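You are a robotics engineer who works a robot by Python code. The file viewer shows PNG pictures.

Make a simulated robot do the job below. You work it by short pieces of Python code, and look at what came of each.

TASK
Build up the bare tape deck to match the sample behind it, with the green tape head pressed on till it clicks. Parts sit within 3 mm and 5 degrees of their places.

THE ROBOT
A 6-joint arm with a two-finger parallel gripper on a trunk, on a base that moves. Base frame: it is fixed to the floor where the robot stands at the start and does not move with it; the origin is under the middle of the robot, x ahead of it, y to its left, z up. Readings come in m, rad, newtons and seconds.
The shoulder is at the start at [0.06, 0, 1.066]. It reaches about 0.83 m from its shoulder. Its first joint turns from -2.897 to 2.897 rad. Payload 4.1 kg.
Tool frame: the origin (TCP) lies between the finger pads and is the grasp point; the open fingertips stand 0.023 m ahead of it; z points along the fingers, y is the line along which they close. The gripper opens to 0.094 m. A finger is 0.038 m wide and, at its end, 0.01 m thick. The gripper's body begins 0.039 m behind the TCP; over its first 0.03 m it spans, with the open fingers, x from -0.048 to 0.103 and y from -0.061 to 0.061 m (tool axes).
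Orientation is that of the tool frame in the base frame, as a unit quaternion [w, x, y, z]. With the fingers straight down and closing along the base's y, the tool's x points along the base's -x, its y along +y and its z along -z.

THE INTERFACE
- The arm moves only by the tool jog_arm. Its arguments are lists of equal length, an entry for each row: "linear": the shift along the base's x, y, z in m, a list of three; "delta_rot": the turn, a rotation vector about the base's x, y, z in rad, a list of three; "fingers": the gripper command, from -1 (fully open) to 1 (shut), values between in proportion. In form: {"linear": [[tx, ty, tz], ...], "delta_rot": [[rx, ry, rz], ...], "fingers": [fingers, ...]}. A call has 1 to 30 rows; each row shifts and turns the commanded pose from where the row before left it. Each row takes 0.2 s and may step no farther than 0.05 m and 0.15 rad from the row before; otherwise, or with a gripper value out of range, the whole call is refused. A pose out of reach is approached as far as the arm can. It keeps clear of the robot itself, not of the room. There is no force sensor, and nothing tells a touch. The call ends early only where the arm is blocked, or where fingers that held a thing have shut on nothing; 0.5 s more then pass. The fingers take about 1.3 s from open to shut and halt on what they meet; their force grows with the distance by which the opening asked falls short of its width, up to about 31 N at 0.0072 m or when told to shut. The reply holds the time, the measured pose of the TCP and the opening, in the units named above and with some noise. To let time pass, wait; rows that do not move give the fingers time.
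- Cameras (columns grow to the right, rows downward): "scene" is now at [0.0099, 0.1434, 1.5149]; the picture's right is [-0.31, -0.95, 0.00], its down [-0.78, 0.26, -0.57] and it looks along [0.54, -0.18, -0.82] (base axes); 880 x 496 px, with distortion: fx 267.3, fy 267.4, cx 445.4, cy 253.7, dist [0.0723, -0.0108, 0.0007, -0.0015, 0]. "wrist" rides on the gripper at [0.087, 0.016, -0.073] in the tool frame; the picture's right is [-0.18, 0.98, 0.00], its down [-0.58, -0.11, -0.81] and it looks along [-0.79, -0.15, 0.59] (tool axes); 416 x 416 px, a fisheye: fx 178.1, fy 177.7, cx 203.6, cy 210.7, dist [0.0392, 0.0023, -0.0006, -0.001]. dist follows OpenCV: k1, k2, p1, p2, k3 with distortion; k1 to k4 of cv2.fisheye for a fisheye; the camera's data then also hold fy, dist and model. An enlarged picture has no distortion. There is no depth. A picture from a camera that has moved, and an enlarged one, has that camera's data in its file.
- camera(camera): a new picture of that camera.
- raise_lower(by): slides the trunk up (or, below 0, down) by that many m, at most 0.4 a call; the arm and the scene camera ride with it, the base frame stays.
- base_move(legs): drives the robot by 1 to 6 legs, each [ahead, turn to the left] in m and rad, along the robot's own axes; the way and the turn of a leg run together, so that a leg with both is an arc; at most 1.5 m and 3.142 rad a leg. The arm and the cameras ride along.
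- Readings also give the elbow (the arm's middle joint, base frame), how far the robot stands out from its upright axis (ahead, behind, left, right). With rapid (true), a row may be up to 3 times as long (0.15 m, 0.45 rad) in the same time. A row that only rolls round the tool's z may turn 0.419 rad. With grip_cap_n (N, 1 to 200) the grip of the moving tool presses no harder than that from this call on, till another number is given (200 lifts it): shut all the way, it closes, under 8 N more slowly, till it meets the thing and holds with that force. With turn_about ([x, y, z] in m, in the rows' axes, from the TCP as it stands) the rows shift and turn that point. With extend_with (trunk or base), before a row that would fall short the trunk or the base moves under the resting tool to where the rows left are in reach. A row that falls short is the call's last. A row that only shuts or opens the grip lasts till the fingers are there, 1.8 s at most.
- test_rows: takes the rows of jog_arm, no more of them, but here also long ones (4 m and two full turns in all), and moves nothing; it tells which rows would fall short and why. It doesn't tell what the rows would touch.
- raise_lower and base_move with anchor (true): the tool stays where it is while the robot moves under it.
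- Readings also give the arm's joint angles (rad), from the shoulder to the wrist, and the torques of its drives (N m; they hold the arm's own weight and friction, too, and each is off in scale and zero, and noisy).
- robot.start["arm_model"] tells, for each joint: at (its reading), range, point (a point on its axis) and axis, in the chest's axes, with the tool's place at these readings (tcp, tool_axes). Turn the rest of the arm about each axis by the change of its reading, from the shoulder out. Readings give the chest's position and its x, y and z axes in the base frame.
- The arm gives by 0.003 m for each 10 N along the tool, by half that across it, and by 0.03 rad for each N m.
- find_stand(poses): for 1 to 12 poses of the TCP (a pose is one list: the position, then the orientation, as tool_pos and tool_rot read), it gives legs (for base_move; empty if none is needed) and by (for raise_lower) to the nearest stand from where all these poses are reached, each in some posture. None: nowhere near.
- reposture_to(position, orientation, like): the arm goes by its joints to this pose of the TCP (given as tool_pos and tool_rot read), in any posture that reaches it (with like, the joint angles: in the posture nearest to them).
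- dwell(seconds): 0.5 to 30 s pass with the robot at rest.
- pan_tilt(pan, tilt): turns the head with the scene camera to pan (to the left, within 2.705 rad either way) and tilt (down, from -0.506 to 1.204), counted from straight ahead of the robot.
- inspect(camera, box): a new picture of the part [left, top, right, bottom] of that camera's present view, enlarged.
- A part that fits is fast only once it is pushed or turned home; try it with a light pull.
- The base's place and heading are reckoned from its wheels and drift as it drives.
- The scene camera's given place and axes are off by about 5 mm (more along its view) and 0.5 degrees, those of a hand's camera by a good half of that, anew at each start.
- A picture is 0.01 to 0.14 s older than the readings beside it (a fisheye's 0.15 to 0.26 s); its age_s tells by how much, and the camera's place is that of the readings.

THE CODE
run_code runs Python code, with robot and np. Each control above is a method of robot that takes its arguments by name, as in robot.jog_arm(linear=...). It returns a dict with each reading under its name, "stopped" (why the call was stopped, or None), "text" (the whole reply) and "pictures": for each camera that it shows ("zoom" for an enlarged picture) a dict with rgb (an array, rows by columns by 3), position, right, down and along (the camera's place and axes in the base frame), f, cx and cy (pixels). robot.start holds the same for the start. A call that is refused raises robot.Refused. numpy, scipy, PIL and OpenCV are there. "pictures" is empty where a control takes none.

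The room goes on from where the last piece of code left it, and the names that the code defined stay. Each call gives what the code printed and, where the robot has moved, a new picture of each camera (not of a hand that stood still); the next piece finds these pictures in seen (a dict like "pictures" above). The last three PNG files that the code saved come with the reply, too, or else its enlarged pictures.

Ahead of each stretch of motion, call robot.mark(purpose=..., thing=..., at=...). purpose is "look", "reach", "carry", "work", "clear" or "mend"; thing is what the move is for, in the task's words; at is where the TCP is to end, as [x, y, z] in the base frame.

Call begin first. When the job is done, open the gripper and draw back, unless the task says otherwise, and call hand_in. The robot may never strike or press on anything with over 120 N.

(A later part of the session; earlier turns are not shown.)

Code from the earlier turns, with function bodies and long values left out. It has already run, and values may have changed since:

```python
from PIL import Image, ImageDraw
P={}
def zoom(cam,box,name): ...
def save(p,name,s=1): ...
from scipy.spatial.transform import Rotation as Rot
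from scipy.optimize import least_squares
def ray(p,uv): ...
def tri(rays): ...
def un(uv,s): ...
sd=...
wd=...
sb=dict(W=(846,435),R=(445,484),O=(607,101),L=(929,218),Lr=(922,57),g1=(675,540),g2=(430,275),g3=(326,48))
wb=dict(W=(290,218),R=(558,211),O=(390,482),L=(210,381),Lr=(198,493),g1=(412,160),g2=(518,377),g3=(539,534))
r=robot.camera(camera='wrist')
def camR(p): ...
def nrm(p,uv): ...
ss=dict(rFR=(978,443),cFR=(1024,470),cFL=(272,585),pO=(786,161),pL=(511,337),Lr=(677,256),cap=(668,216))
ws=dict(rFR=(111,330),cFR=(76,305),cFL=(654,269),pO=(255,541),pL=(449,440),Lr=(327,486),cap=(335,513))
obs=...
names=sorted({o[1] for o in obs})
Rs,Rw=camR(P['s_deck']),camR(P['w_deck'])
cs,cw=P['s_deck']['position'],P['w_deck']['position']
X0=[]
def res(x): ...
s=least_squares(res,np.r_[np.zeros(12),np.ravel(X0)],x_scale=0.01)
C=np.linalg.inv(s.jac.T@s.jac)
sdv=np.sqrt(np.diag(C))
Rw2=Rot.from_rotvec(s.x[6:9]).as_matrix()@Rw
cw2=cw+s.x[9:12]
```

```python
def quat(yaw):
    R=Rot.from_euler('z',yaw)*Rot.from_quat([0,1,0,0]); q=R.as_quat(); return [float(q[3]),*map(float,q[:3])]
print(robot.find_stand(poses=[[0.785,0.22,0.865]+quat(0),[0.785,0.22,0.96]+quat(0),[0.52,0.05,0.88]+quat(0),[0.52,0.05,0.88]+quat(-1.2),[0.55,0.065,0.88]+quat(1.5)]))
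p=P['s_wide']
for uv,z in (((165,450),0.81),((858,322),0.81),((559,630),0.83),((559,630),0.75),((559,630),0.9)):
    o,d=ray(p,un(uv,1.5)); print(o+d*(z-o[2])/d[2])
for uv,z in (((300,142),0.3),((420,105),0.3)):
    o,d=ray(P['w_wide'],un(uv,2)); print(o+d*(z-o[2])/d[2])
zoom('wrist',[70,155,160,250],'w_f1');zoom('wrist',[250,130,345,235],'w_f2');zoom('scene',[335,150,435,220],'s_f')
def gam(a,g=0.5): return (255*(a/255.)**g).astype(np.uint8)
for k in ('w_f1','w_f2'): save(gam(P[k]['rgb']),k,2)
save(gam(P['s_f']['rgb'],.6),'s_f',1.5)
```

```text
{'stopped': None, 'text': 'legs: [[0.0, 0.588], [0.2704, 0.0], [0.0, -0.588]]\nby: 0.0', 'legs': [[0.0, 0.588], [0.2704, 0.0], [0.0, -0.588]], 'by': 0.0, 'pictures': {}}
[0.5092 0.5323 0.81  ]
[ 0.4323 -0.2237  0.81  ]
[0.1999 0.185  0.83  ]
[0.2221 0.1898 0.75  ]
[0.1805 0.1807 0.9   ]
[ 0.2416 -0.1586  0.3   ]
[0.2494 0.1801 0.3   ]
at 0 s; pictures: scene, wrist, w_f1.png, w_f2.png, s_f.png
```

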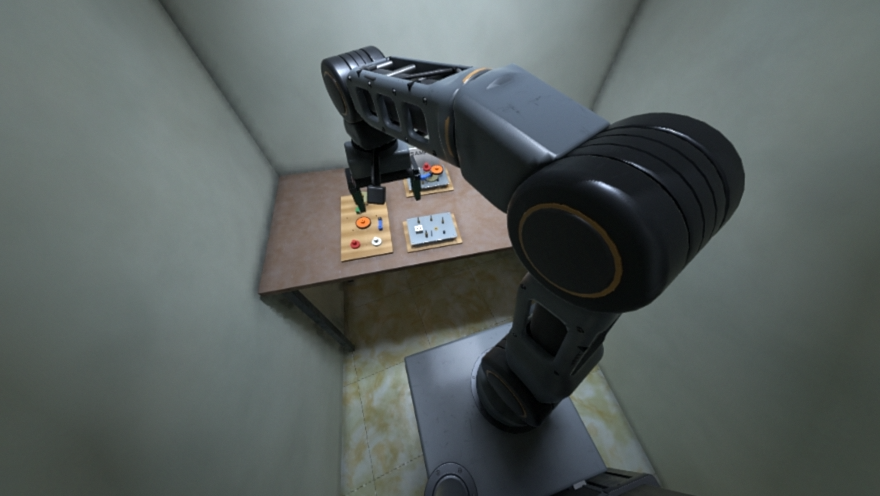

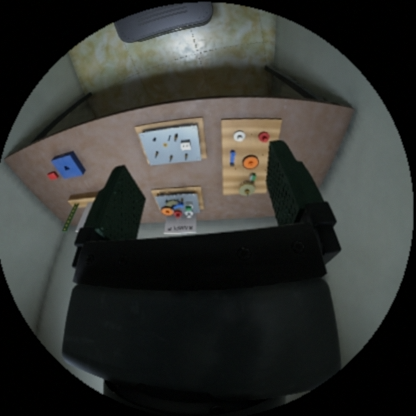

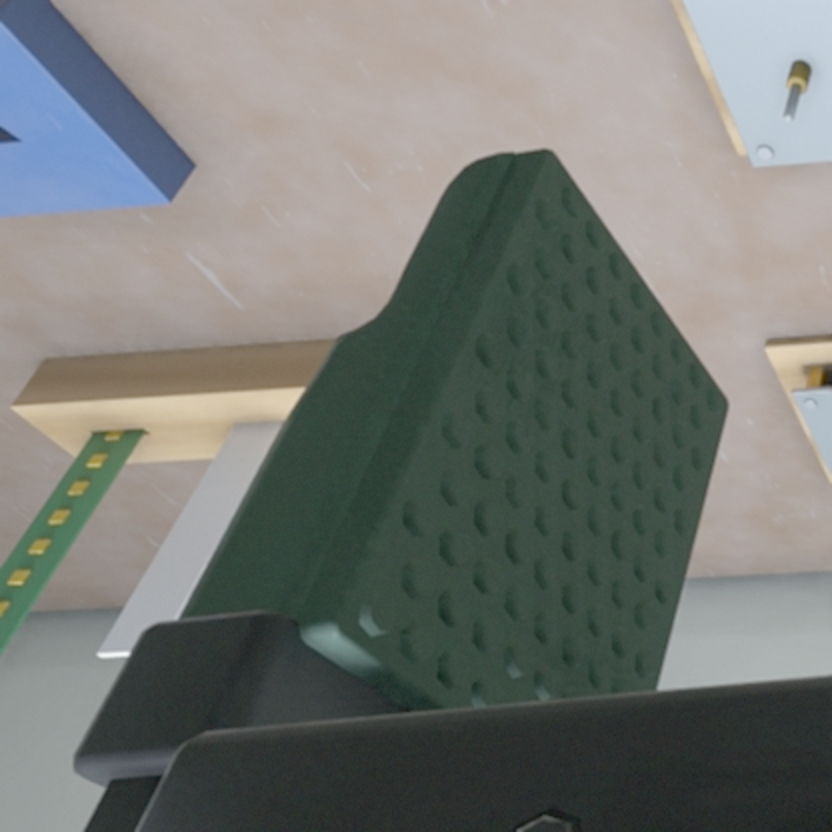

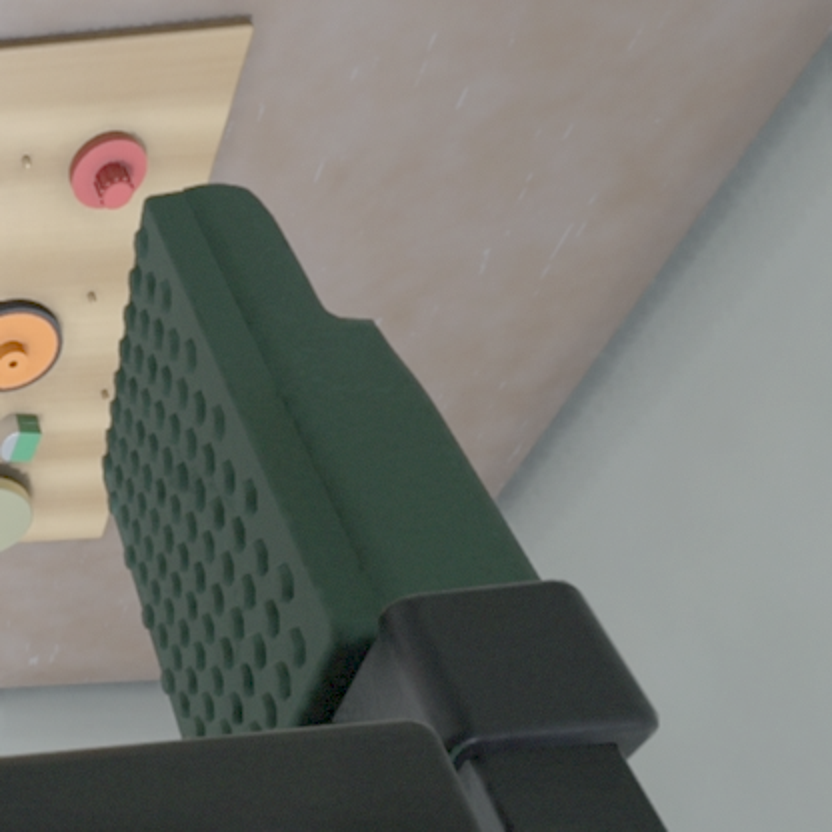

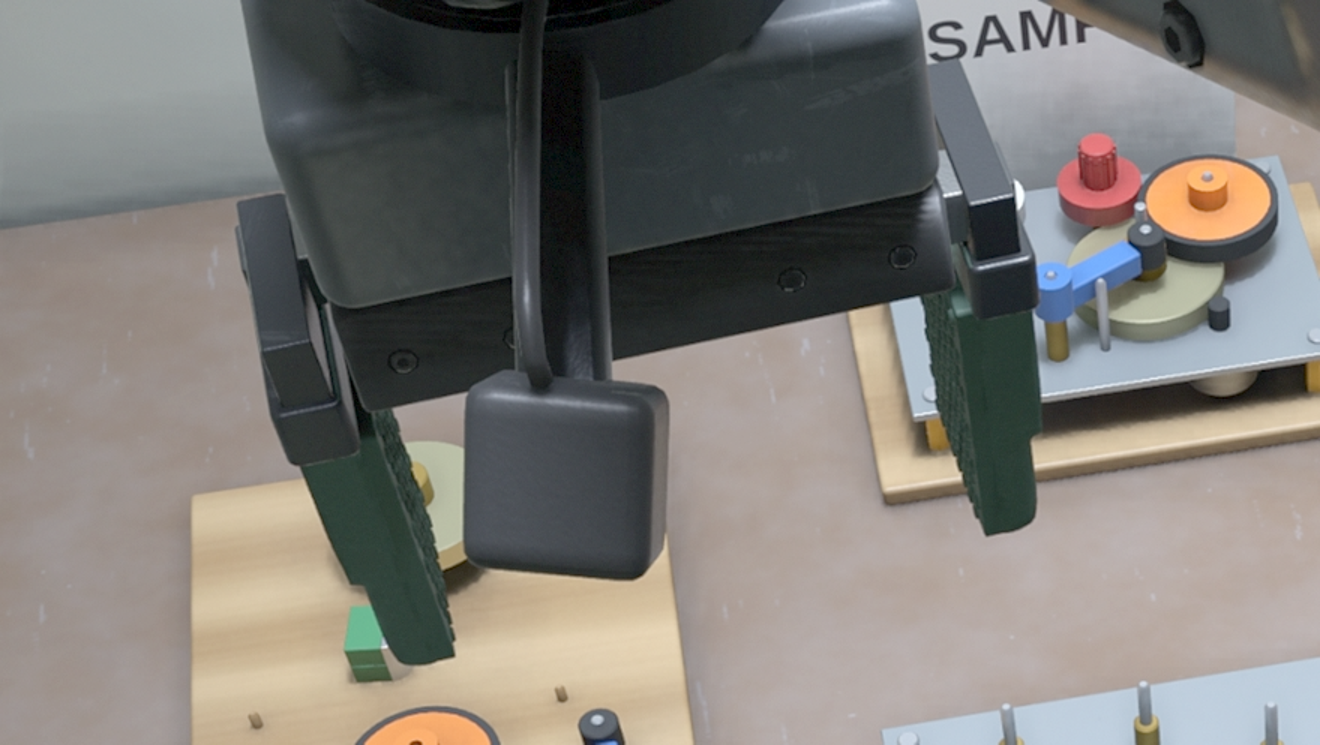

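```python
robot.mark(purpose='reach',thing='flywheel',at=[0.576,0.139,1.163])
r=robot.base_move(legs=[[0.17,0]])
print(r['text'])
LOG=[r]
for k,v in r['pictures'].items(): print(k,{a:b for a,b in v.items() if a!='rgb'})
```

```text
time_s: 1.5
tool_pos: [0.5741, 0.1418, 1.1643]
tool_rot: [0.001, -0.001, 1.0, -0.001]
finger_gap: 0.0939
joint angles: [-0.384, 0.002, 0.0, 1.787, 0.0, 1.353, 0.384]
joint torques: [0.09, -8.77, -0.17, -7.24, -0.1, -0.14, 0.05]
elbow: [0.2622, 0.0153, 1.3808]
trunk travel left (down, up): [-0.496, 0.094]
robot x, y, heading: [0.1676, -0.003, -0.0]
stands out: [0.454, 0.255, 0.273, 0.268]
chest position: [0.1682, 0.0011, 1.0668]
chest axes: [[1.0, 0.0023, 0.0012], [-0.0023, 1.0, -0.0001], [-0.0012, 0.0001, 1.0]]
head pan, tilt: [-0.319, 0.967]
at 2 s; pictures: scene, wrist
```

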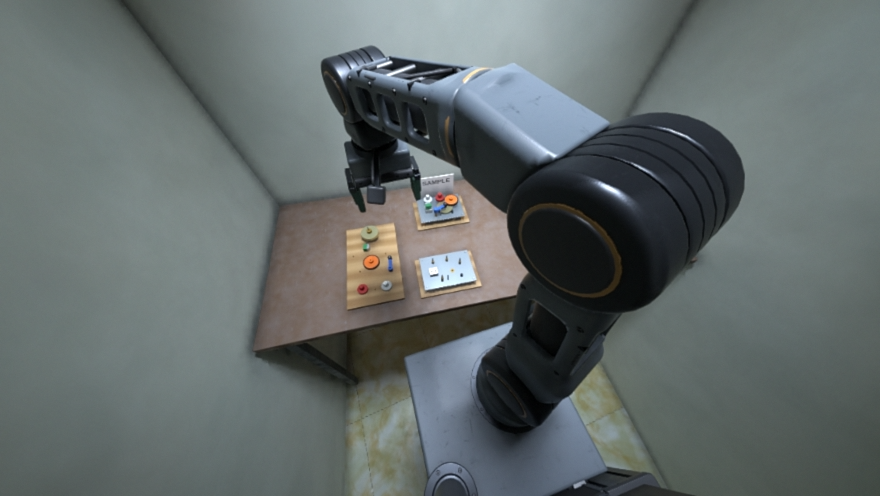

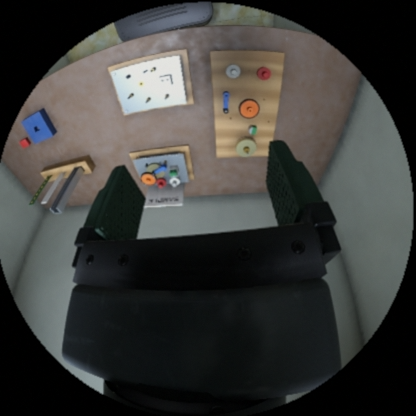

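```python
for k,v in seen.items(): print(k,{a:b for a,b in v.items() if a!='rgb'})
zoom('scene',[410,248,486,294],'s1_deck');save(P['s1_deck'],'s1_deck',1.5)
zoom('scene',[412,188,472,228],'s1_samp');save(P['s1_samp'],'s1_samp',1.5)
zoom('scene',[340,222,400,256],'s1_b2');save(P['s1_b2'],'s1_b2',1.5)
zoom('scene',[340,251,410,297],'s1_b1')
for i in range(3):
    p=robot.camera(camera='wrist')['pictures']['wrist'];print(p['position'],p['along'])
```

```text
scene {'position': array([0.1773, 0.1439, 1.5149]), 'right': array([-0.3121, -0.9501, -0.0003]), 'down': array([-0.7813,  0.2569, -0.5688]), 'along': array([ 0.5405, -0.1773, -0.8225]), 'f': 267.3, 'cx': 445.4, 'cy': 253.7, 'fy': 267.4, 'dist': array([ 0.0723, -0.0108,  0.0007, -0.0015,  0.    ]), 'model': 'radial', 'age_s': 0.05}
wrist {'position': array([0.486 , 0.1577, 1.2374]), 'right': array([ 0.1816,  0.9834, -0.0005]), 'down': array([ 0.5806, -0.1068,  0.8071]), 'along': array([ 0.7937, -0.1468, -0.5904]), 'f': 178.1, 'cx': 203.6, 'cy': 210.7, 'fy': 177.7, 'dist': array([ 0.0392,  0.0023, -0.0006, -0.001 ]), 'model': 'fisheye', 'age_s': 0.181}
[0.486  0.1577 1.2374] [ 0.7937 -0.1468 -0.5904]
[0.486  0.1577 1.2374] [ 0.7937 -0.1468 -0.5904]
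[0.486  0.1577 1.2374] [ 0.7937 -0.1468 -0.5904]
at 2 s; pictures: s1_deck.png, s1_samp.png, s1_b2.png
```

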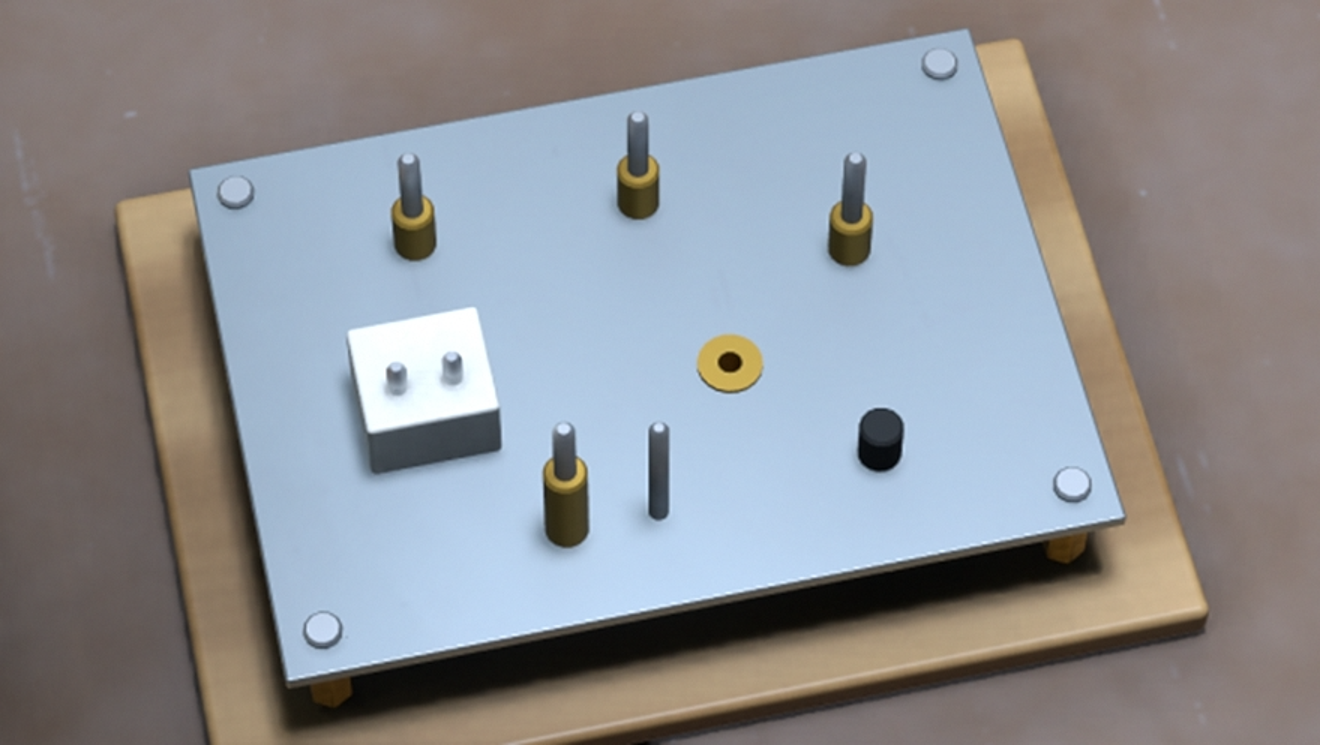

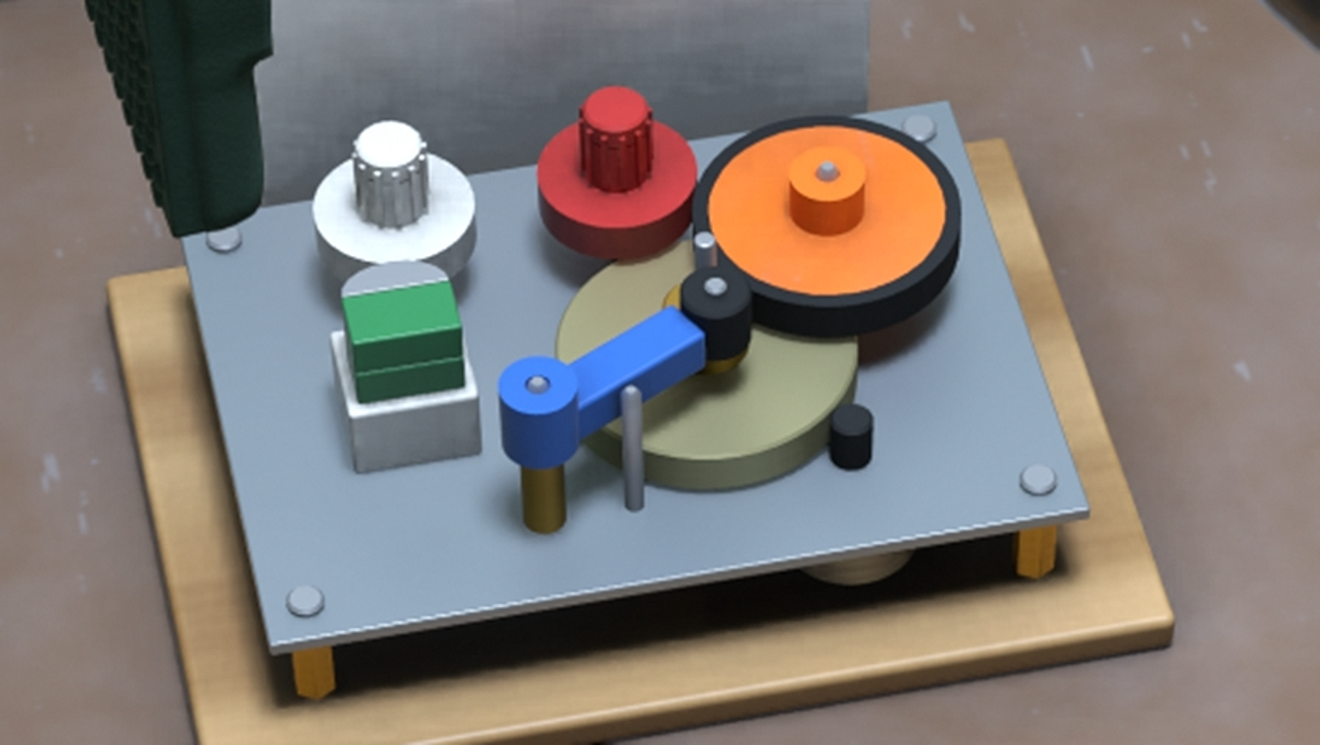

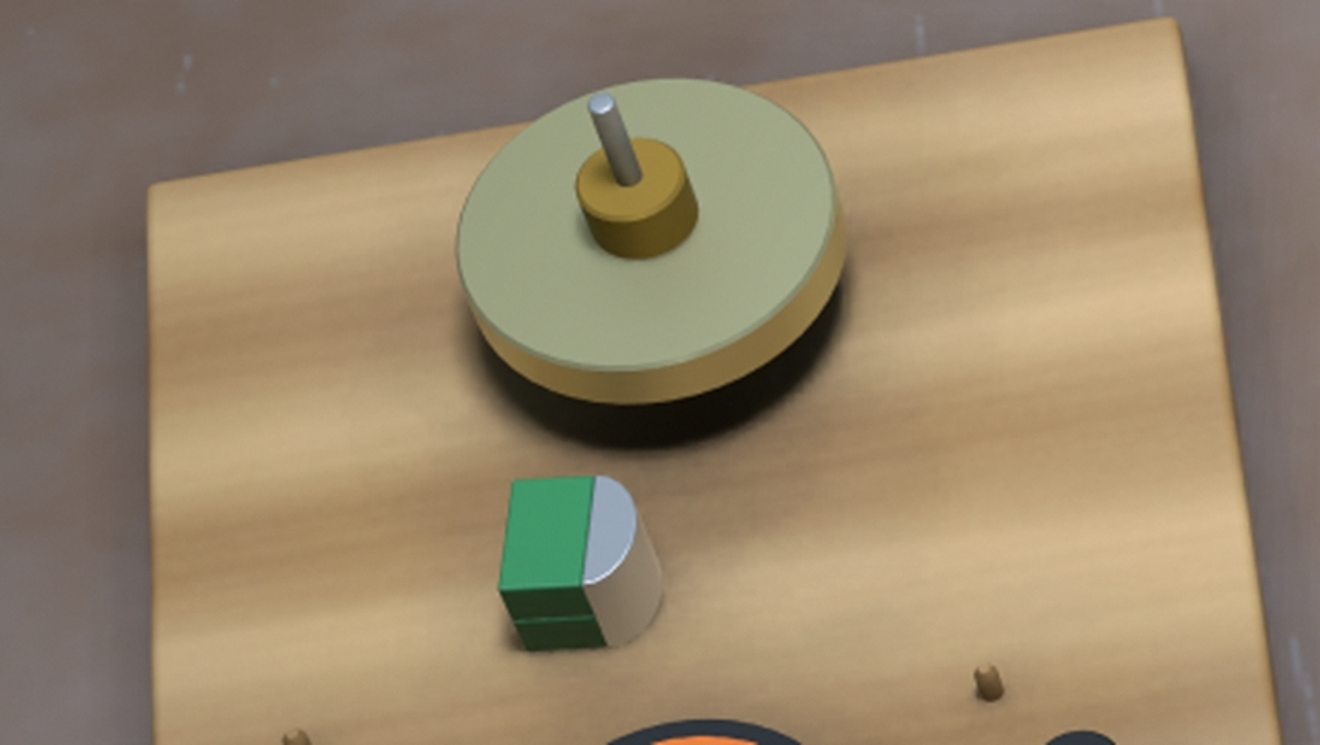

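```python
zoom('wrist',[108,45,192,120],'w1_deck');save(P['w1_deck'],'w1_deck',2.5)
zoom('wrist',[132,145,195,195],'w1_samp');save(P['w1_samp'],'w1_samp',2.5)
zoom('wrist',[228,120,270,160],'w1_b2');save(P['w1_b2'],'w1_b2',2)
```

```text
at 2 s; pictures: w1_deck.png, w1_samp.png, w1_b2.png
```

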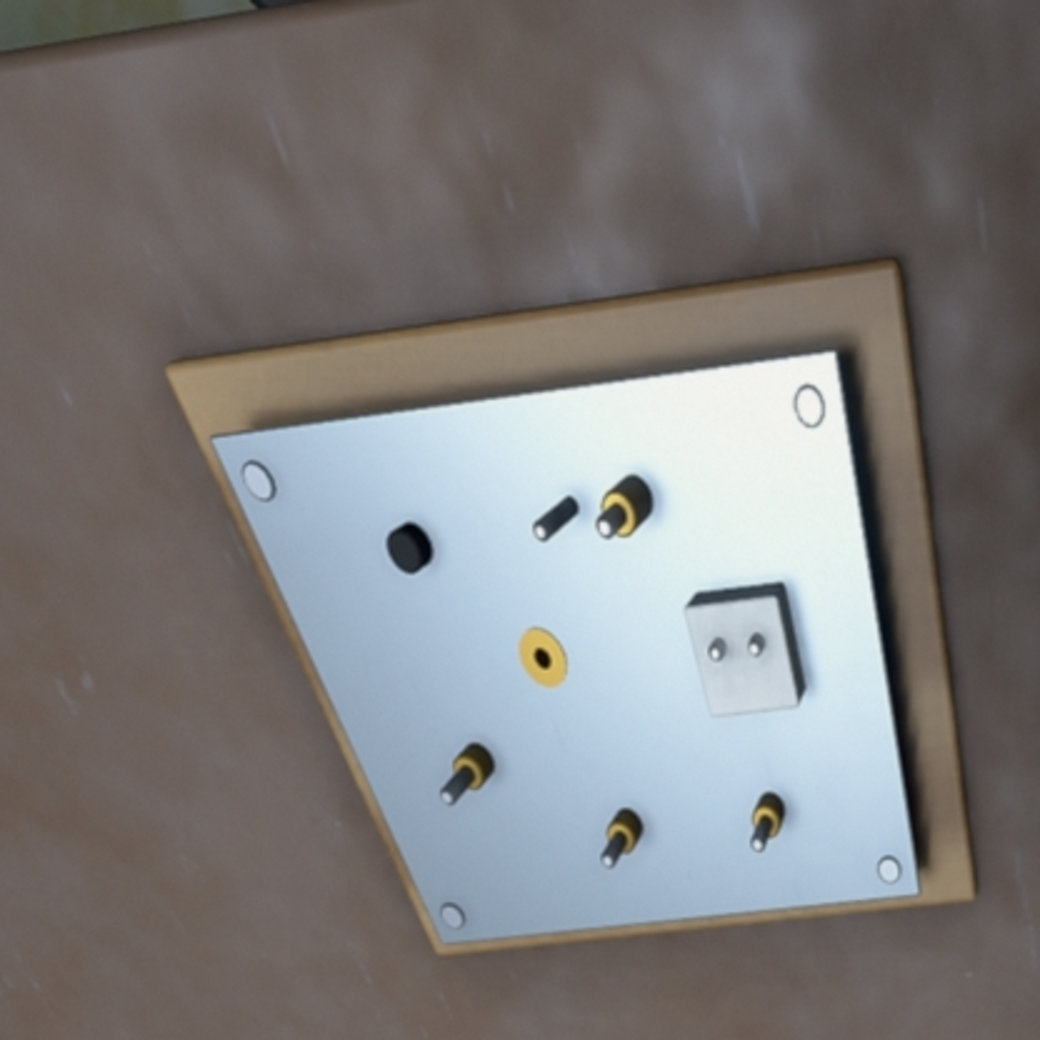

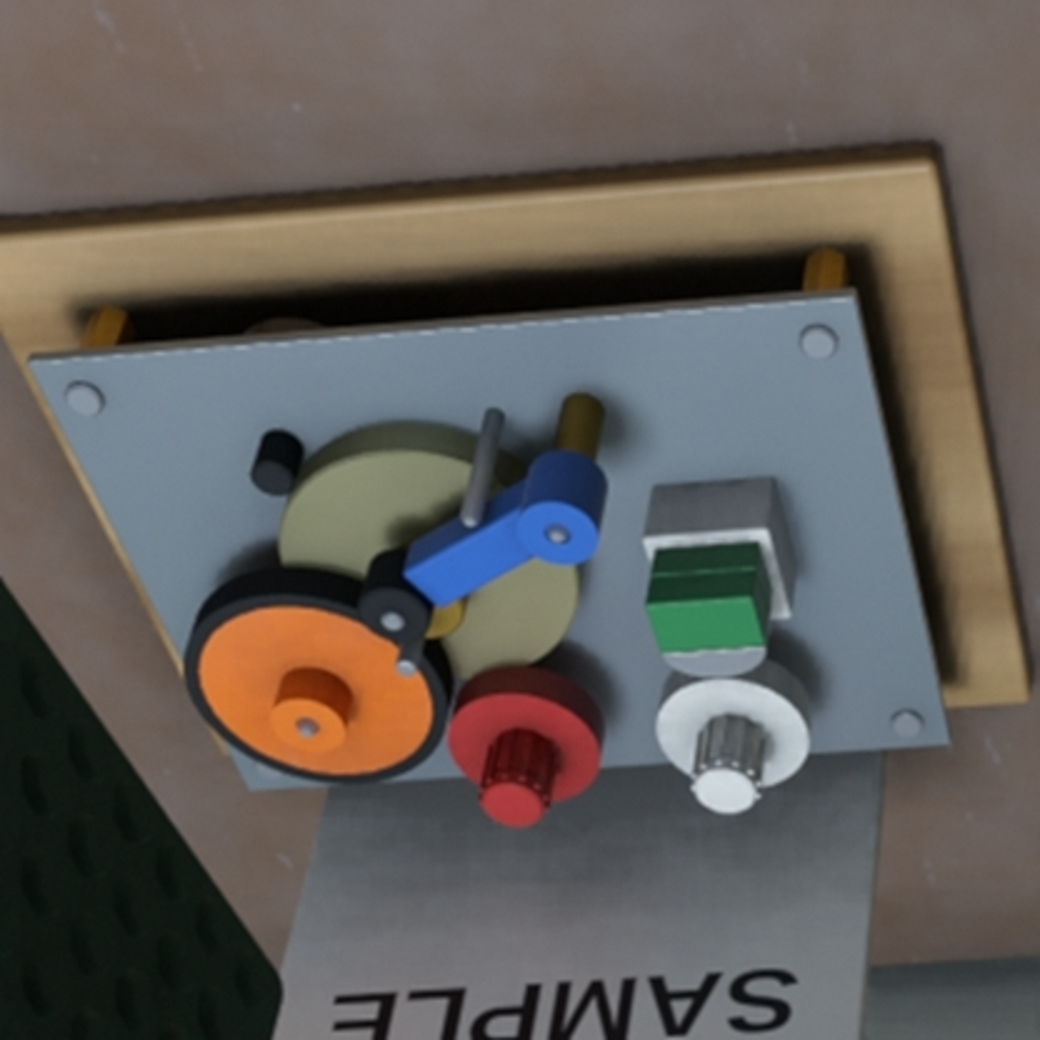

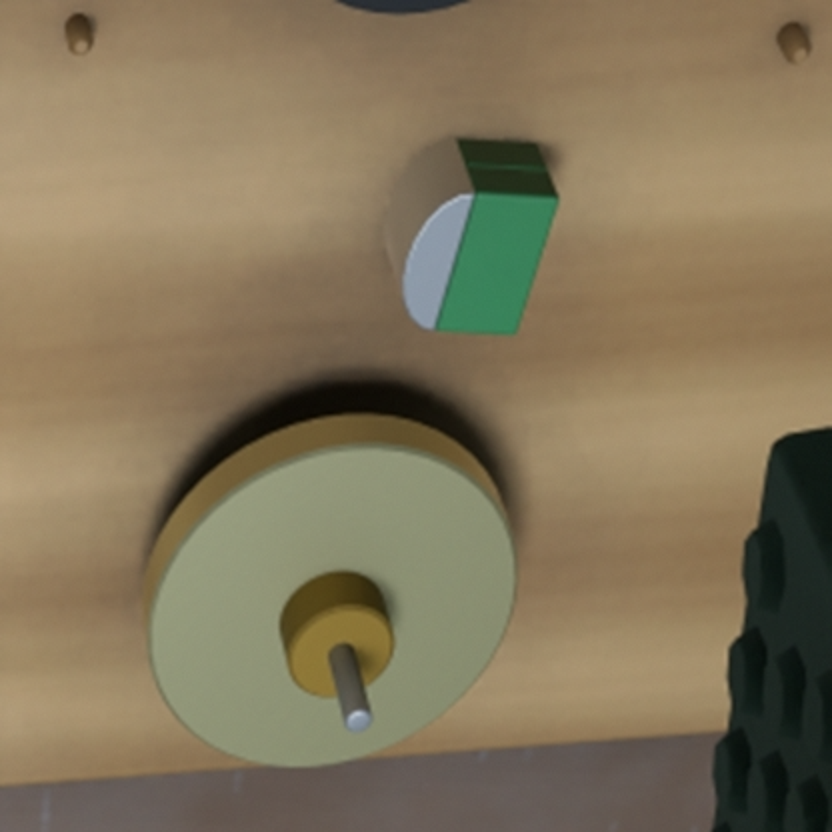

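```python
zoom('wrist',[215,60,277,122],'w1_b1');save(P['w1_b1'],'w1_b1',2.5)
save(P['s1_b1'],'s1_b1',1.5)
```

```text
at 2 s; pictures: w1_b1.png, s1_b1.png
```

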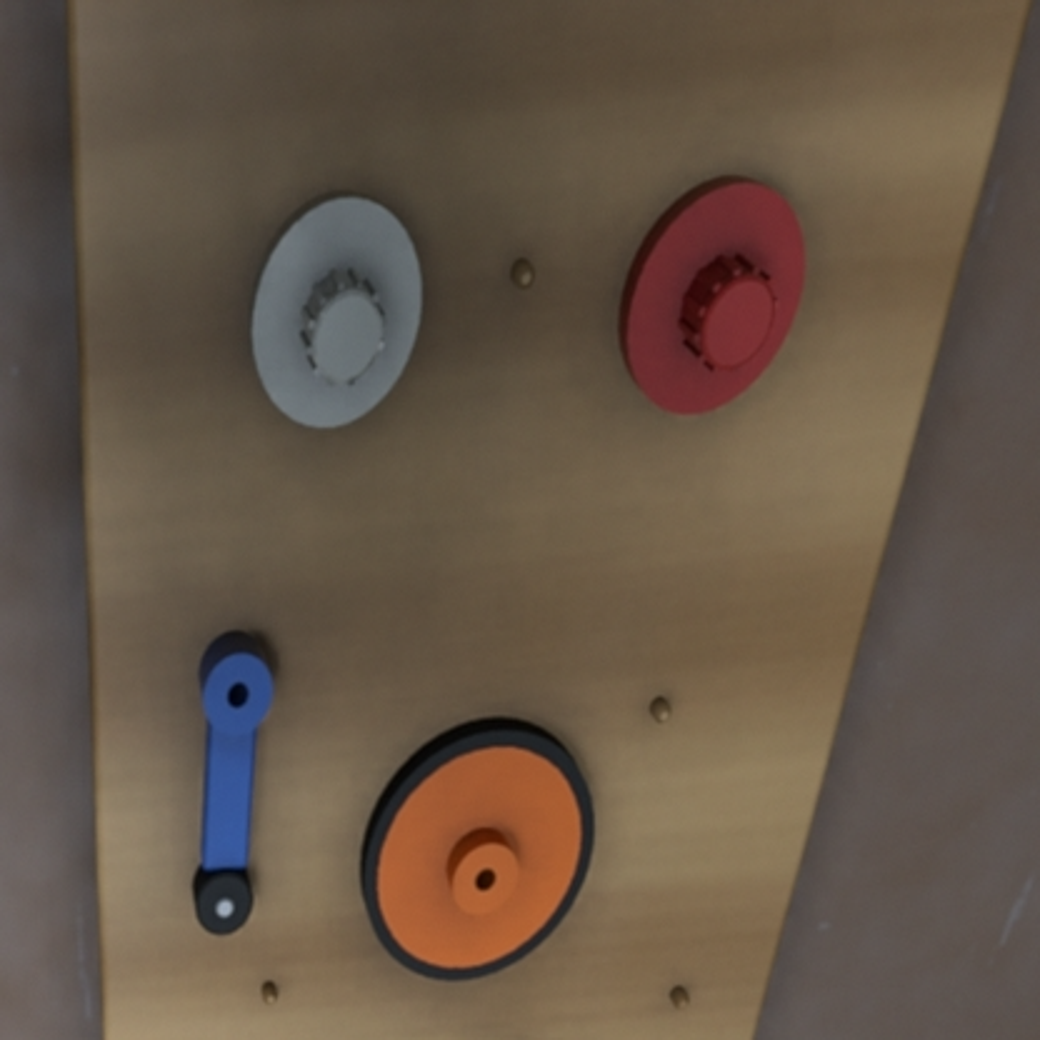

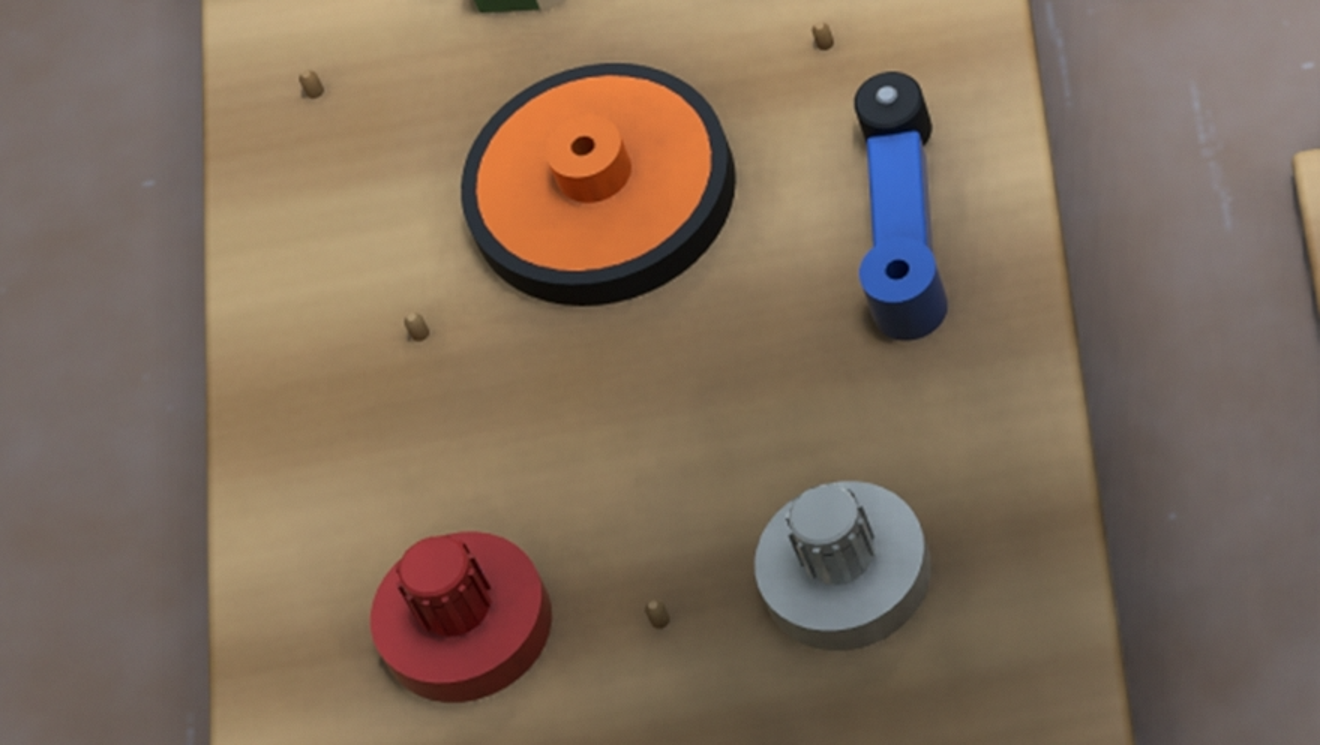

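```python
VIEWS={}   # name -> dict(cam,R,c,stand)
OBS=[]     # (view, point, unit dir in cam, sigma rad)
def addobs(view,pic,scale,pts,px=1.0):
    p=P[pic]
    if view not in VIEWS: VIEWS[view]=dict(cam=view[0],R=camR(p),c=np.array(p['position']),stand=0 if view[1:]=='0' else 1)
    for k,uv in pts.items():
        OBS[:]=[o for o in OBS if not(o[0]==view and o[1]==k)]
        OBS.append((view,k,nrm(p,un(uv,scale)),px/(p['f']*scale)))
pre=lambda a,d:{a+k:v for k,v in d.items()}
addobs('s0','s_deck',1.5,sd);addobs('w0','w_deck',2,wd)
addobs('s0','s_deck',1.5,dict(kBL=(311,294),kBR=(429,275),kFR=(447,356),kFL=(326,376)),1.5)
addobs('w0','w_deck',2,dict(kFR=(532,472),kFL=(626,464),kBL=(638,541),kBR=(549,548)),1.5)
addobs('s0','s_b1',1.5,pre('b',sb));addobs('w0','w_b',2,pre('b',wb))
addobs('s0','s_samp',1.5,pre('S',ss));addobs('w0','w_samp',2,pre('S',ws))
addobs('w0','w_samp',2,pre('S',dict(rFL=(627,298),rBL=(670,511),cBL=(699,521),W=(549,579),R=(398,588))))
addobs('w0','w_samp2',2.5,pre('S',dict(gFR=(700,632),gFL=(824,624),gBL=(831,673),gBR=(712,679))),2)
addobs('w0','w_fly',2,dict(bcap=(410,635),gA=(564,268),gB=(499,266),gC=(471,347),gD=(533,349)))
addobs('s0','s_b2',1.5,dict(gA=(481,399),gD=(493,322)))
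addobs('s1','s1_deck',1.5,dict(rBL=(236,190),rBR=(939,62),rFL=(323,629),rFR=(1072,483),cBL=(190,171),cBR=(968,30),cFL=(287,682),cFR=(1125,517),pW=(408,159),pR=(638,118),pO=(855,158),pL=(563,429),pS=(659,427),h1=(396,369),h2=(452,358),bush=(730,362),kBL=(348,331),kBR=(475,308),kFR=(498,408),kFL=(367,432)))
addobs('s1','s1_samp',1.5,pre('S',dict(rFL=(305,599),rFR=(1038,478),rBR=(919,126),cFL=(271,646),cFR=(1088,511),cBR=(947,101),pO=(827,168),pL=(537,381),Lr=(715,285),cap=(705,240),W=(389,144),R=(617,109),pS=(631,391),gFL=(352,343),gFR=(461,324),gBR=(452,280),gBL=(344,298))))
addobs('s1','s1_b2',1.5,dict(bcap=(601,103),gA=(499,590),gB=(582,585),gC=(595,476),gD=(513,481)))
addobs('s1','s1_b1',1.5,pre('b',dict(W=(823,514),R=(434,566),O=(582,146),L=(897,269),Lr=(886,94),g1=(654,605),g2=(412,318),g3=(307,75))))
addobs('w1','w1_deck',2.5,dict(rFR=(257,481),rFL=(809,405),rBR=(451,916),rBL=(888,870),cFR=(211,437),cFL=(835,352),cBR=(443,944),cBL=(918,893),pW=(758,845),pR=(607,860),pO=(447,797),pL=(605,528),pS=(541,532),h1=(755,647),h2=(715,652),bush=(543,657),kFR=(685,607),kFL=(775,596),kBL=(798,706),kBR=(713,716)))
addobs('w1','w1_samp',2.5,pre('S',dict(rFR=(83,400),rFL=(818,343),rBL=(906,724),cFR=(28,361),cFL=(855,294),cBL=(948,744),cBR=(249,791),pO=(306,728),pL=(556,536),Lr=(392,621),cap=(405,667),W=(724,791),R=(514,804),pS=(470,521),gFR=(647,603),gFL=(753,595),gBL=(766,647),gBR=(662,654))),1.3)
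addobs('w1','w1_b2',2,dict(bcap=(358,720),gA=(558,197),gB=(476,193),gC=(437,330),gD=(517,334)))
addobs('w1','w1_b1',2.5,pre('b',dict(W=(348,336),R=(738,323),O=(485,879),L=(238,694),Lr=(225,908),g1=(524,277),g2=(662,713),g3=(682,1001))),1.3)
GROUPS=[['rBL','rBR','rFL','rFR','SrFR','SrFL','SrBL'],['cBL','cBR','cFL','cFR','ScFR','ScFL','ScBL','ScBR'],['bg1','bg2','bg3'],['bW','bR'],['pO','SpO'],['pL','SpL'],['h1','h2'],['pW','pR'],['gA','gB','gC','gD'],['kBL','kBR','kFL','kFR'],['SgBL','SgBR','SgFL','SgFR'],['pS','SpS']]
from scipy.sparse import lil_matrix
X={};MNT={'s':np.zeros(6),'w':np.zeros(6)}
def BA(sp=0.0004,sr=0.001,verbose=True):
    global X,CAM
    cnt={}
    for o in OBS: cnt[o[1]]=cnt.get(o[1],0)+1
    names=sorted(k for k in cnt if cnt[k]>1); vs=list(VIEWS)
    ob=[o for o in OBS if o[1] in names]
    vi=np.array([vs.index(o[0]) for o in ob]);ni=np.array([names.index(o[1]) for o in ob]);M=np.array([o[2] for o in ob]);S=np.array([o[3] for o in ob])
    X0=[]
    for n in names:
        if n in X: X0.append(X[n]);continue
        o=[o for o in ob if o[1]==n][-1];v=VIEWS[o[0]];d=v['R']@np.r_[o[2],1];X0.append(v['c']+d*(0.85-v['c'][2])/d[2])
    nv=len(vs);off=15+6*nv
    G=[[names.index(n) for n in g if n in names] for g in GROUPS]
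    def cams(x):
        Rs=[];cs=[]
        for i,k in enumerate(vs):
            v=VIEWS[k];m=x[0:6] if v['cam']=='s' else x[6:12];e=x[15+6*i:21+6*i]
            R=Rot.from_rotvec(e[:3]).as_matrix()@v['R']@Rot.from_rotvec(m[:3]).as_matrix();c=v['c']+v['R']@m[3:]+e[3:]
            if v['stand']==0:
                B=Rot.from_euler('z',x[14]).as_matrix();R=B@R;c=B@c+np.r_[x[12:14],0]
            Rs.append(R);cs.append(c)
        return np.array(Rs),np.array(cs)
    def rp(x):
        Rs,cs=cams(x);Xs=x[off:].reshape(-1,3)
        q=np.einsum('nji,nj->ni',Rs[vi],Xs[ni]-cs[vi]);return (q[:,:2]/q[:,2:]-M)/S[:,None]
    def res(x):
        Xs=x[off:].reshape(-1,3);e=x[15:off].reshape(-1,6)
        r=[x[0:3]/0.009,x[3:6]/0.005,x[6:9]/0.005,x[9:12]/0.003,x[12:14]/0.004,x[14:15]/0.005,(e[:,:3]/sr).ravel(),(e[:,3:]/sp).ravel(),rp(x).ravel()]
        for g in G:
            if len(g)>1: z=Xs[g,2];r.append((z-z.mean())/0.0001)
        return np.concatenate(r)
    s=least_squares(res,np.r_[np.zeros(off),np.ravel(X0)],x_scale=0.001,method='lm')
    sdv=np.sqrt(np.diag(np.linalg.inv(s.jac.T@s.jac)))
    X=dict(zip(names,s.x[off:].reshape(-1,3)));MNT['s']=s.x[:6];MNT['w']=s.x[6:12]
    Rs,cs=cams(s.x);CAM={k:(Rs[i],cs[i]) for i,k in enumerate(vs)}
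    r=rp(s.x);print('cost',s.cost,'n',r.size,'rms',r.std())
    print('mount s',s.x[:6],sdv[:6]);print('mount w',s.x[6:12],sdv[6:12]);print('odo',s.x[12:15])
    for i,k in enumerate(vs): print(k,s.x[15+6*i:21+6*i])
    for o,rr in zip(ob,r):
        if np.abs(rr).max()>2.5: print('outlier',o[0],o[1],rr)
    if verbose:
        for i,n in enumerate(names): print(n,X[n],sdv[off+3*i:off+3*i+3])
BA()
```

```text
cost 89.30597095276852 n 372 rms 0.6251805953843461
mount s [-0.0045 -0.0103 -0.0046 -0.0032  0.0051  0.0002] [0.0015 0.0029 0.0037 0.0029 0.0028 0.0044]
mount w [ 0.     -0.0009  0.0015 -0.0014  0.0016  0.0004] [0.0016 0.0036 0.003  0.0026 0.0026 0.0029]
odo [0.0026 0.0003 0.001 ]
s0 [ 0.0006 -0.0002 -0.0001  0.0008 -0.0002 -0.0003]
w0 [-0.0007 -0.0013 -0.0003 -0.0008  0.0002  0.0006]
s1 [-0.0005  0.0003  0.0002 -0.0008  0.0002  0.0003]
w1 [ 0.0008  0.0013  0.0002  0.0008 -0.0002 -0.0006]
SLr [ 0.7792 -0.0387  0.8792] [0.0055 0.004  0.0059]
SR [ 0.8273 -0.0352  0.8789] [0.006  0.004  0.0059]
SW [0.8304 0.0064 0.8796] [0.006  0.0038 0.0059]
ScBL [0.8595 0.0411 0.8445] [0.0063 0.0036 0.0063]
ScBR [ 0.8455 -0.1059  0.8445] [0.0062 0.0046 0.0063]
ScFL [0.7524 0.0517 0.8445] [0.0051 0.0034 0.0063]
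ScFR [ 0.7386 -0.0955  0.8445] [0.0051 0.0044 0.0063]
Scap [ 0.7881 -0.0396  0.8815] [0.0055 0.004  0.0059]
SgBL [0.8001 0.0235 0.8757] [0.0056 0.0036 0.0059]
SgBR [0.7984 0.0043 0.8757] [0.0056 0.0037 0.0059]
SgFL [0.7885 0.0251 0.8757] [0.0055 0.0036 0.0059]
SgFR [0.7869 0.0057 0.8757] [0.0055 0.0037 0.0059]
SpL [ 0.7658 -0.0023  0.8799] [0.0053 0.0037 0.0059]
SpO [ 0.8048 -0.068   0.875 ] [0.0057 0.0042 0.0059]
SpS [ 0.7642 -0.0185  0.8741] [0.0053 0.0038 0.0059]
SrBL [0.8503 0.0348 0.8468] [0.0062 0.0036 0.0062]
SrFL [0.7591 0.0435 0.8468] [0.0052 0.0034 0.0062]
SrFR [ 0.7466 -0.0888  0.8468] [0.0051 0.0043 0.0062]
bL [0.6162 0.1825 0.8401] [0.0038 0.0029 0.0063]
bLr [0.6559 0.1772 0.8382] [0.0041 0.003  0.0064]
bO [0.6585 0.2323 0.8428] [0.0042 0.0031 0.0063]
bR [0.5759 0.2688 0.8491] [0.0035 0.0032 0.0062]
bW [0.5654 0.2036 0.8491] [0.0033 0.0029 0.0062]
bcap [0.7606 0.218  0.8755] [0.0052 0.0032 0.006 ]
bg1 [0.5671 0.2364 0.8311] [0.0034 0.003  0.0064]
bg2 [0.6386 0.269  0.8311] [0.004  0.0033 0.0064]
bg3 [0.6985 0.2809 0.8311] [0.0046 0.0034 0.0064]
bush [0.5477 0.0126 0.8464] [0.0033 0.0033 0.0062]
cBL [0.6181 0.0937 0.8445] [0.0038 0.003  0.0063]
cBR [ 0.6043 -0.0534  0.8445] [0.0038 0.0038 0.0063]
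cFL [0.5118 0.1041 0.8445] [0.003  0.0028 0.0063]
cFR [ 0.4979 -0.0433  0.8445] [0.003  0.0037 0.0063]
gA [0.7073 0.2485 0.8412] [0.0046 0.0033 0.0063]
gB [0.7046 0.2374 0.8412] [0.0046 0.0032 0.0063]
gC [0.7233 0.233  0.8412] [0.0048 0.0032 0.0063]
gD [0.7259 0.2441 0.8412] [0.0048 0.0033 0.0063]
h1 [0.5523 0.0721 0.8673] [0.0033 0.003  0.006 ]
h2 [0.5514 0.0623 0.8673] [0.0033 0.003  0.006 ]
kBL [0.5664 0.0772 0.8604] [0.0034 0.003  0.0061]
kBR [0.5642 0.0546 0.8604] [0.0034 0.0031 0.0061]
kFL [0.5455 0.0794 0.8604] [0.0032 0.0029 0.0061]
kFR [0.5433 0.0566 0.8604] [0.0032 0.003  0.0061]
pL [0.525  0.05   0.8799] [0.0031 0.0031 0.0059]
pO [ 0.5644 -0.0157  0.875 ] [0.0034 0.0035 0.0059]
pR [0.5855 0.0176 0.8732] [0.0035 0.0033 0.0059]
pS [0.5236 0.0338 0.8741] [0.0031 0.0031 0.0059]
pW [0.5895 0.059  0.8732] [0.0035 0.0031 0.0059]
rBL [0.6099 0.0871 0.8468] [0.0037 0.003  0.0062]
rBR [ 0.5973 -0.0452  0.8468] [0.0037 0.0038 0.0062]
rFL [0.5183 0.0958 0.8468] [0.003  0.0029 0.0062]
rFR [ 0.5059 -0.0366  0.8468] [0.0031 0.0036 0.0062]
at 2 s; pictures: none, as the robot has not moved
```

```python
from scipy.ndimage import map_coordinates,gaussian_filter
def pose_of(pic):
    v=pic.split('_')[0]
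    if len(v)==1: v+='0'
    if v in CAM: return CAM[v]
    p=P[pic];m=MNT[v[0]];R=camR(p);return R@Rot.from_rotvec(m[:3]).as_matrix(),p['position']+R@m[3:]
def proj(pic,Xs,pose=None):
    R,c=pose or pose_of(pic);p=P[pic];q=(np.atleast_2d(Xs)-c)@R
    return q[:,:2]/q[:,2:]*p['f']+[p['cx'],p['cy']]
def back(pic,uv,s,z,pose=None):
    R,c=pose or pose_of(pic);d=R@np.r_[nrm(P[pic],un(uv,s)),1];return c+d*(z-c[2])/d[2]
def circ(c,r,a0=0,a1=360,n=60):
    a=np.radians(np.linspace(a0,a1,n));return np.array(c)+r*np.c_[np.cos(a),np.sin(a),0*a]
def edges(pic,uv,w=4,sig=0.8):
    p=P[pic]
    if 'sm' not in p: p['sm']=gaussian_filter(np.sqrt(p['rgb'].astype(float)/255)*255,(sig,sig,0))
    im=p['sm'];t=np.gradient(uv,axis=0);n=np.c_[t[:,1],-t[:,0]];n/=np.linalg.norm(n,axis=1)[:,None]
    ss_=np.arange(-w-1,w+1.01,0.25);pts=uv[:,None]+ss_[None,:,None]*n[:,None]
    v=np.stack([map_coordinates(im[...,c],[pts[...,1],pts[...,0]],order=3,mode='nearest') for c in range(3)],-1)
    g=np.linalg.norm(np.gradient(v,axis=1),axis=2)*4;g[:,:4]=0;g[:,-4:]=0
    i=g.argmax(1);k=np.arange(len(uv));a,b,c=g[k,i-1],g[k,i],g[k,np.minimum(i+1,len(ss_)-1)]
    o=ss_[i]+0.25*np.clip(0.5*(a-c)/(a-2*b+c-1e-9),-1,1)
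    ok=(b>2)&(a>0)&(c>0)&(uv[:,0]>3)&(uv[:,1]>3)&(uv[:,0]<im.shape[1]-4)&(uv[:,1]<im.shape[0]-4)
    return uv+o[:,None]*n,n,ok
def fitcurves(fn,x0,ws=(6,4,2,2),prior=None,scale=0.001):
    # fn(x)-> list of (pic, uv array)
    x=np.array(x0,float)
    for w in ws:
        E=[edges(pic,uv,w) for pic,uv in fn(x)]
        def res(x):
            r=[(((uv-e)*n).sum(1))[ok] for (pic,uv),(e,n,ok) in zip(fn(x),E)]
            if prior: r.append(prior(x))
            return np.concatenate(r)
        s=least_squares(res,x,loss='cauchy',f_scale=0.5,x_scale=scale);x=s.x
    return x,np.median(np.abs(s.fun)),len(s.fun)
def overlay(pic,curves,name,s=2,pts=(),g=None,crop=None):
    a=P[pic]['rgb'] if g is None else gam(P[pic]['rgb'],g)
    im=Image.fromarray(a);im=im.resize((int(im.width*s),int(im.height*s)),Image.BICUBIC);d=ImageDraw.Draw(im)
    for uv in curves:
        for u,v in (uv+.5)*s-.5: d.ellipse([u-.8,v-.8,u+.8,v+.8],fill=(255,0,255))
    for uv in pts:
        u,v=(np.array(uv)+.5)*s-.5;d.line([u-6,v,u+6,v],fill=(0,255,0));d.line([u,v-6,u,v+6],fill=(0,255,0))
    if crop: im=im.crop(crop)
    im.save(name+'.png')
def fitc(pics,c,r,a=(0,360),fixxy=True,ws=(6,4,2,2)):
    pr=(lambda x:(x[:2]-np.array(c[:2]))/0.00002) if fixxy else None
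    if fixxy:
        x,m,n=fitcurves(lambda x:[(p,proj(p,circ([c[0],c[1],x[0]],x[1],*a))) for p in pics],[c[2],r],ws);x=np.r_[c[:2],x]
    else: x,m,n=fitcurves(lambda x:[(p,proj(p,circ(x[:3],x[3],*a))) for p in pics],np.r_[c,r],ws)
    print(x,round(m,2),n);return x
def zon(pic,uv,s,xy):
    R,c=pose_of(pic);d=R@np.r_[nrm(P[pic],un(uv,s)),1];t=(np.array(xy[:2])-c[:2])@d[:2]/(d[:2]@d[:2]);return (c+t*d)[2]
f=X['bcap'];zh=zon('s1_b2',(631,180),1.5,f);zd=zon('s1_b2',(647,223),1.5,f);print(zh,zd)
c1=fitc(['s1_b2','w1_b2'],[*f[:2],zh],0.0075);c2=fitc(['s1_b2','w1_b2'],[*f[:2],zd],0.027);c3=fitc(['s1_b2','w1_b2'],[*f[:2],zd-0.007],c2[3],(110,250))
overlay('s1_b2',[proj('s1_b2',circ(c[:3],c[3])) for c in (c1,c2,c3)],'o1',1.5)
pp=['s1_b1','w1_b1','s_b1','w_b'];cc=[]
o=X['bO'];print('idler');cc+=[fitc(pp,o,0.007,(110,250)),fitc(pp,o-[0,0,.01],0.022),fitc(pp,o-[0,0,.01],0.025,(-70,70)),fitc(pp,o-[0,0,.017],0.025,(120,240))]
for k in ('bR','bW'):
    o=X[k];print(k);cc+=[fitc(pp,o,0.006),fitc(pp,o-[0,0,.016],0.015),fitc(pp,o-[0,0,.024],0.015,(120,240))]
o=X['bL'];print('lever');cc+=[fitc(pp,o,0.007),fitc(pp,o-[0,0,.014],0.007,(120,240)),fitc(pp,X['bLr']-[0,0,.001],0.006)]
overlay('s1_b1',[proj('s1_b1',circ(c[:3],c[3])) for c in cc],'o2',1.5)
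```

```text
0.8582910737843982 0.8485134106601433
[0.7606 0.218  0.8586 0.0078] 0.42 109
[0.7606 0.218  0.8495 0.0267] 0.35 111
[0.7606 0.218  0.8407 0.027 ] 0.33 120
idler
[0.6585 0.2323 0.8426 0.0068] 0.19 240
[0.6585 0.2323 0.834  0.0216] 0.25 240
[0.6585 0.2323 0.8339 0.0244] 0.19 240
[0.6585 0.2323 0.8261 0.0242] 0.29 240
bR
[0.5759 0.2688 0.8491 0.0058] 0.6 197
[0.5759 0.2688 0.834  0.0147] 0.37 219
[0.5759 0.2688 0.8264 0.0146] 0.26 224
bW
[0.5654 0.2036 0.849  0.0058] 0.46 219
[0.5654 0.2036 0.834  0.0147] 0.22 232
[0.5654 0.2036 0.826  0.0145] 0.22 189
lever
[0.6162 0.1825 0.84   0.0069] 0.24 221
[0.6162 0.1825 0.8261 0.0066] 0.27 229
[0.6559 0.1772 0.8364 0.0063] 0.35 212
at 2 s; pictures: o1.png, o2.png
```

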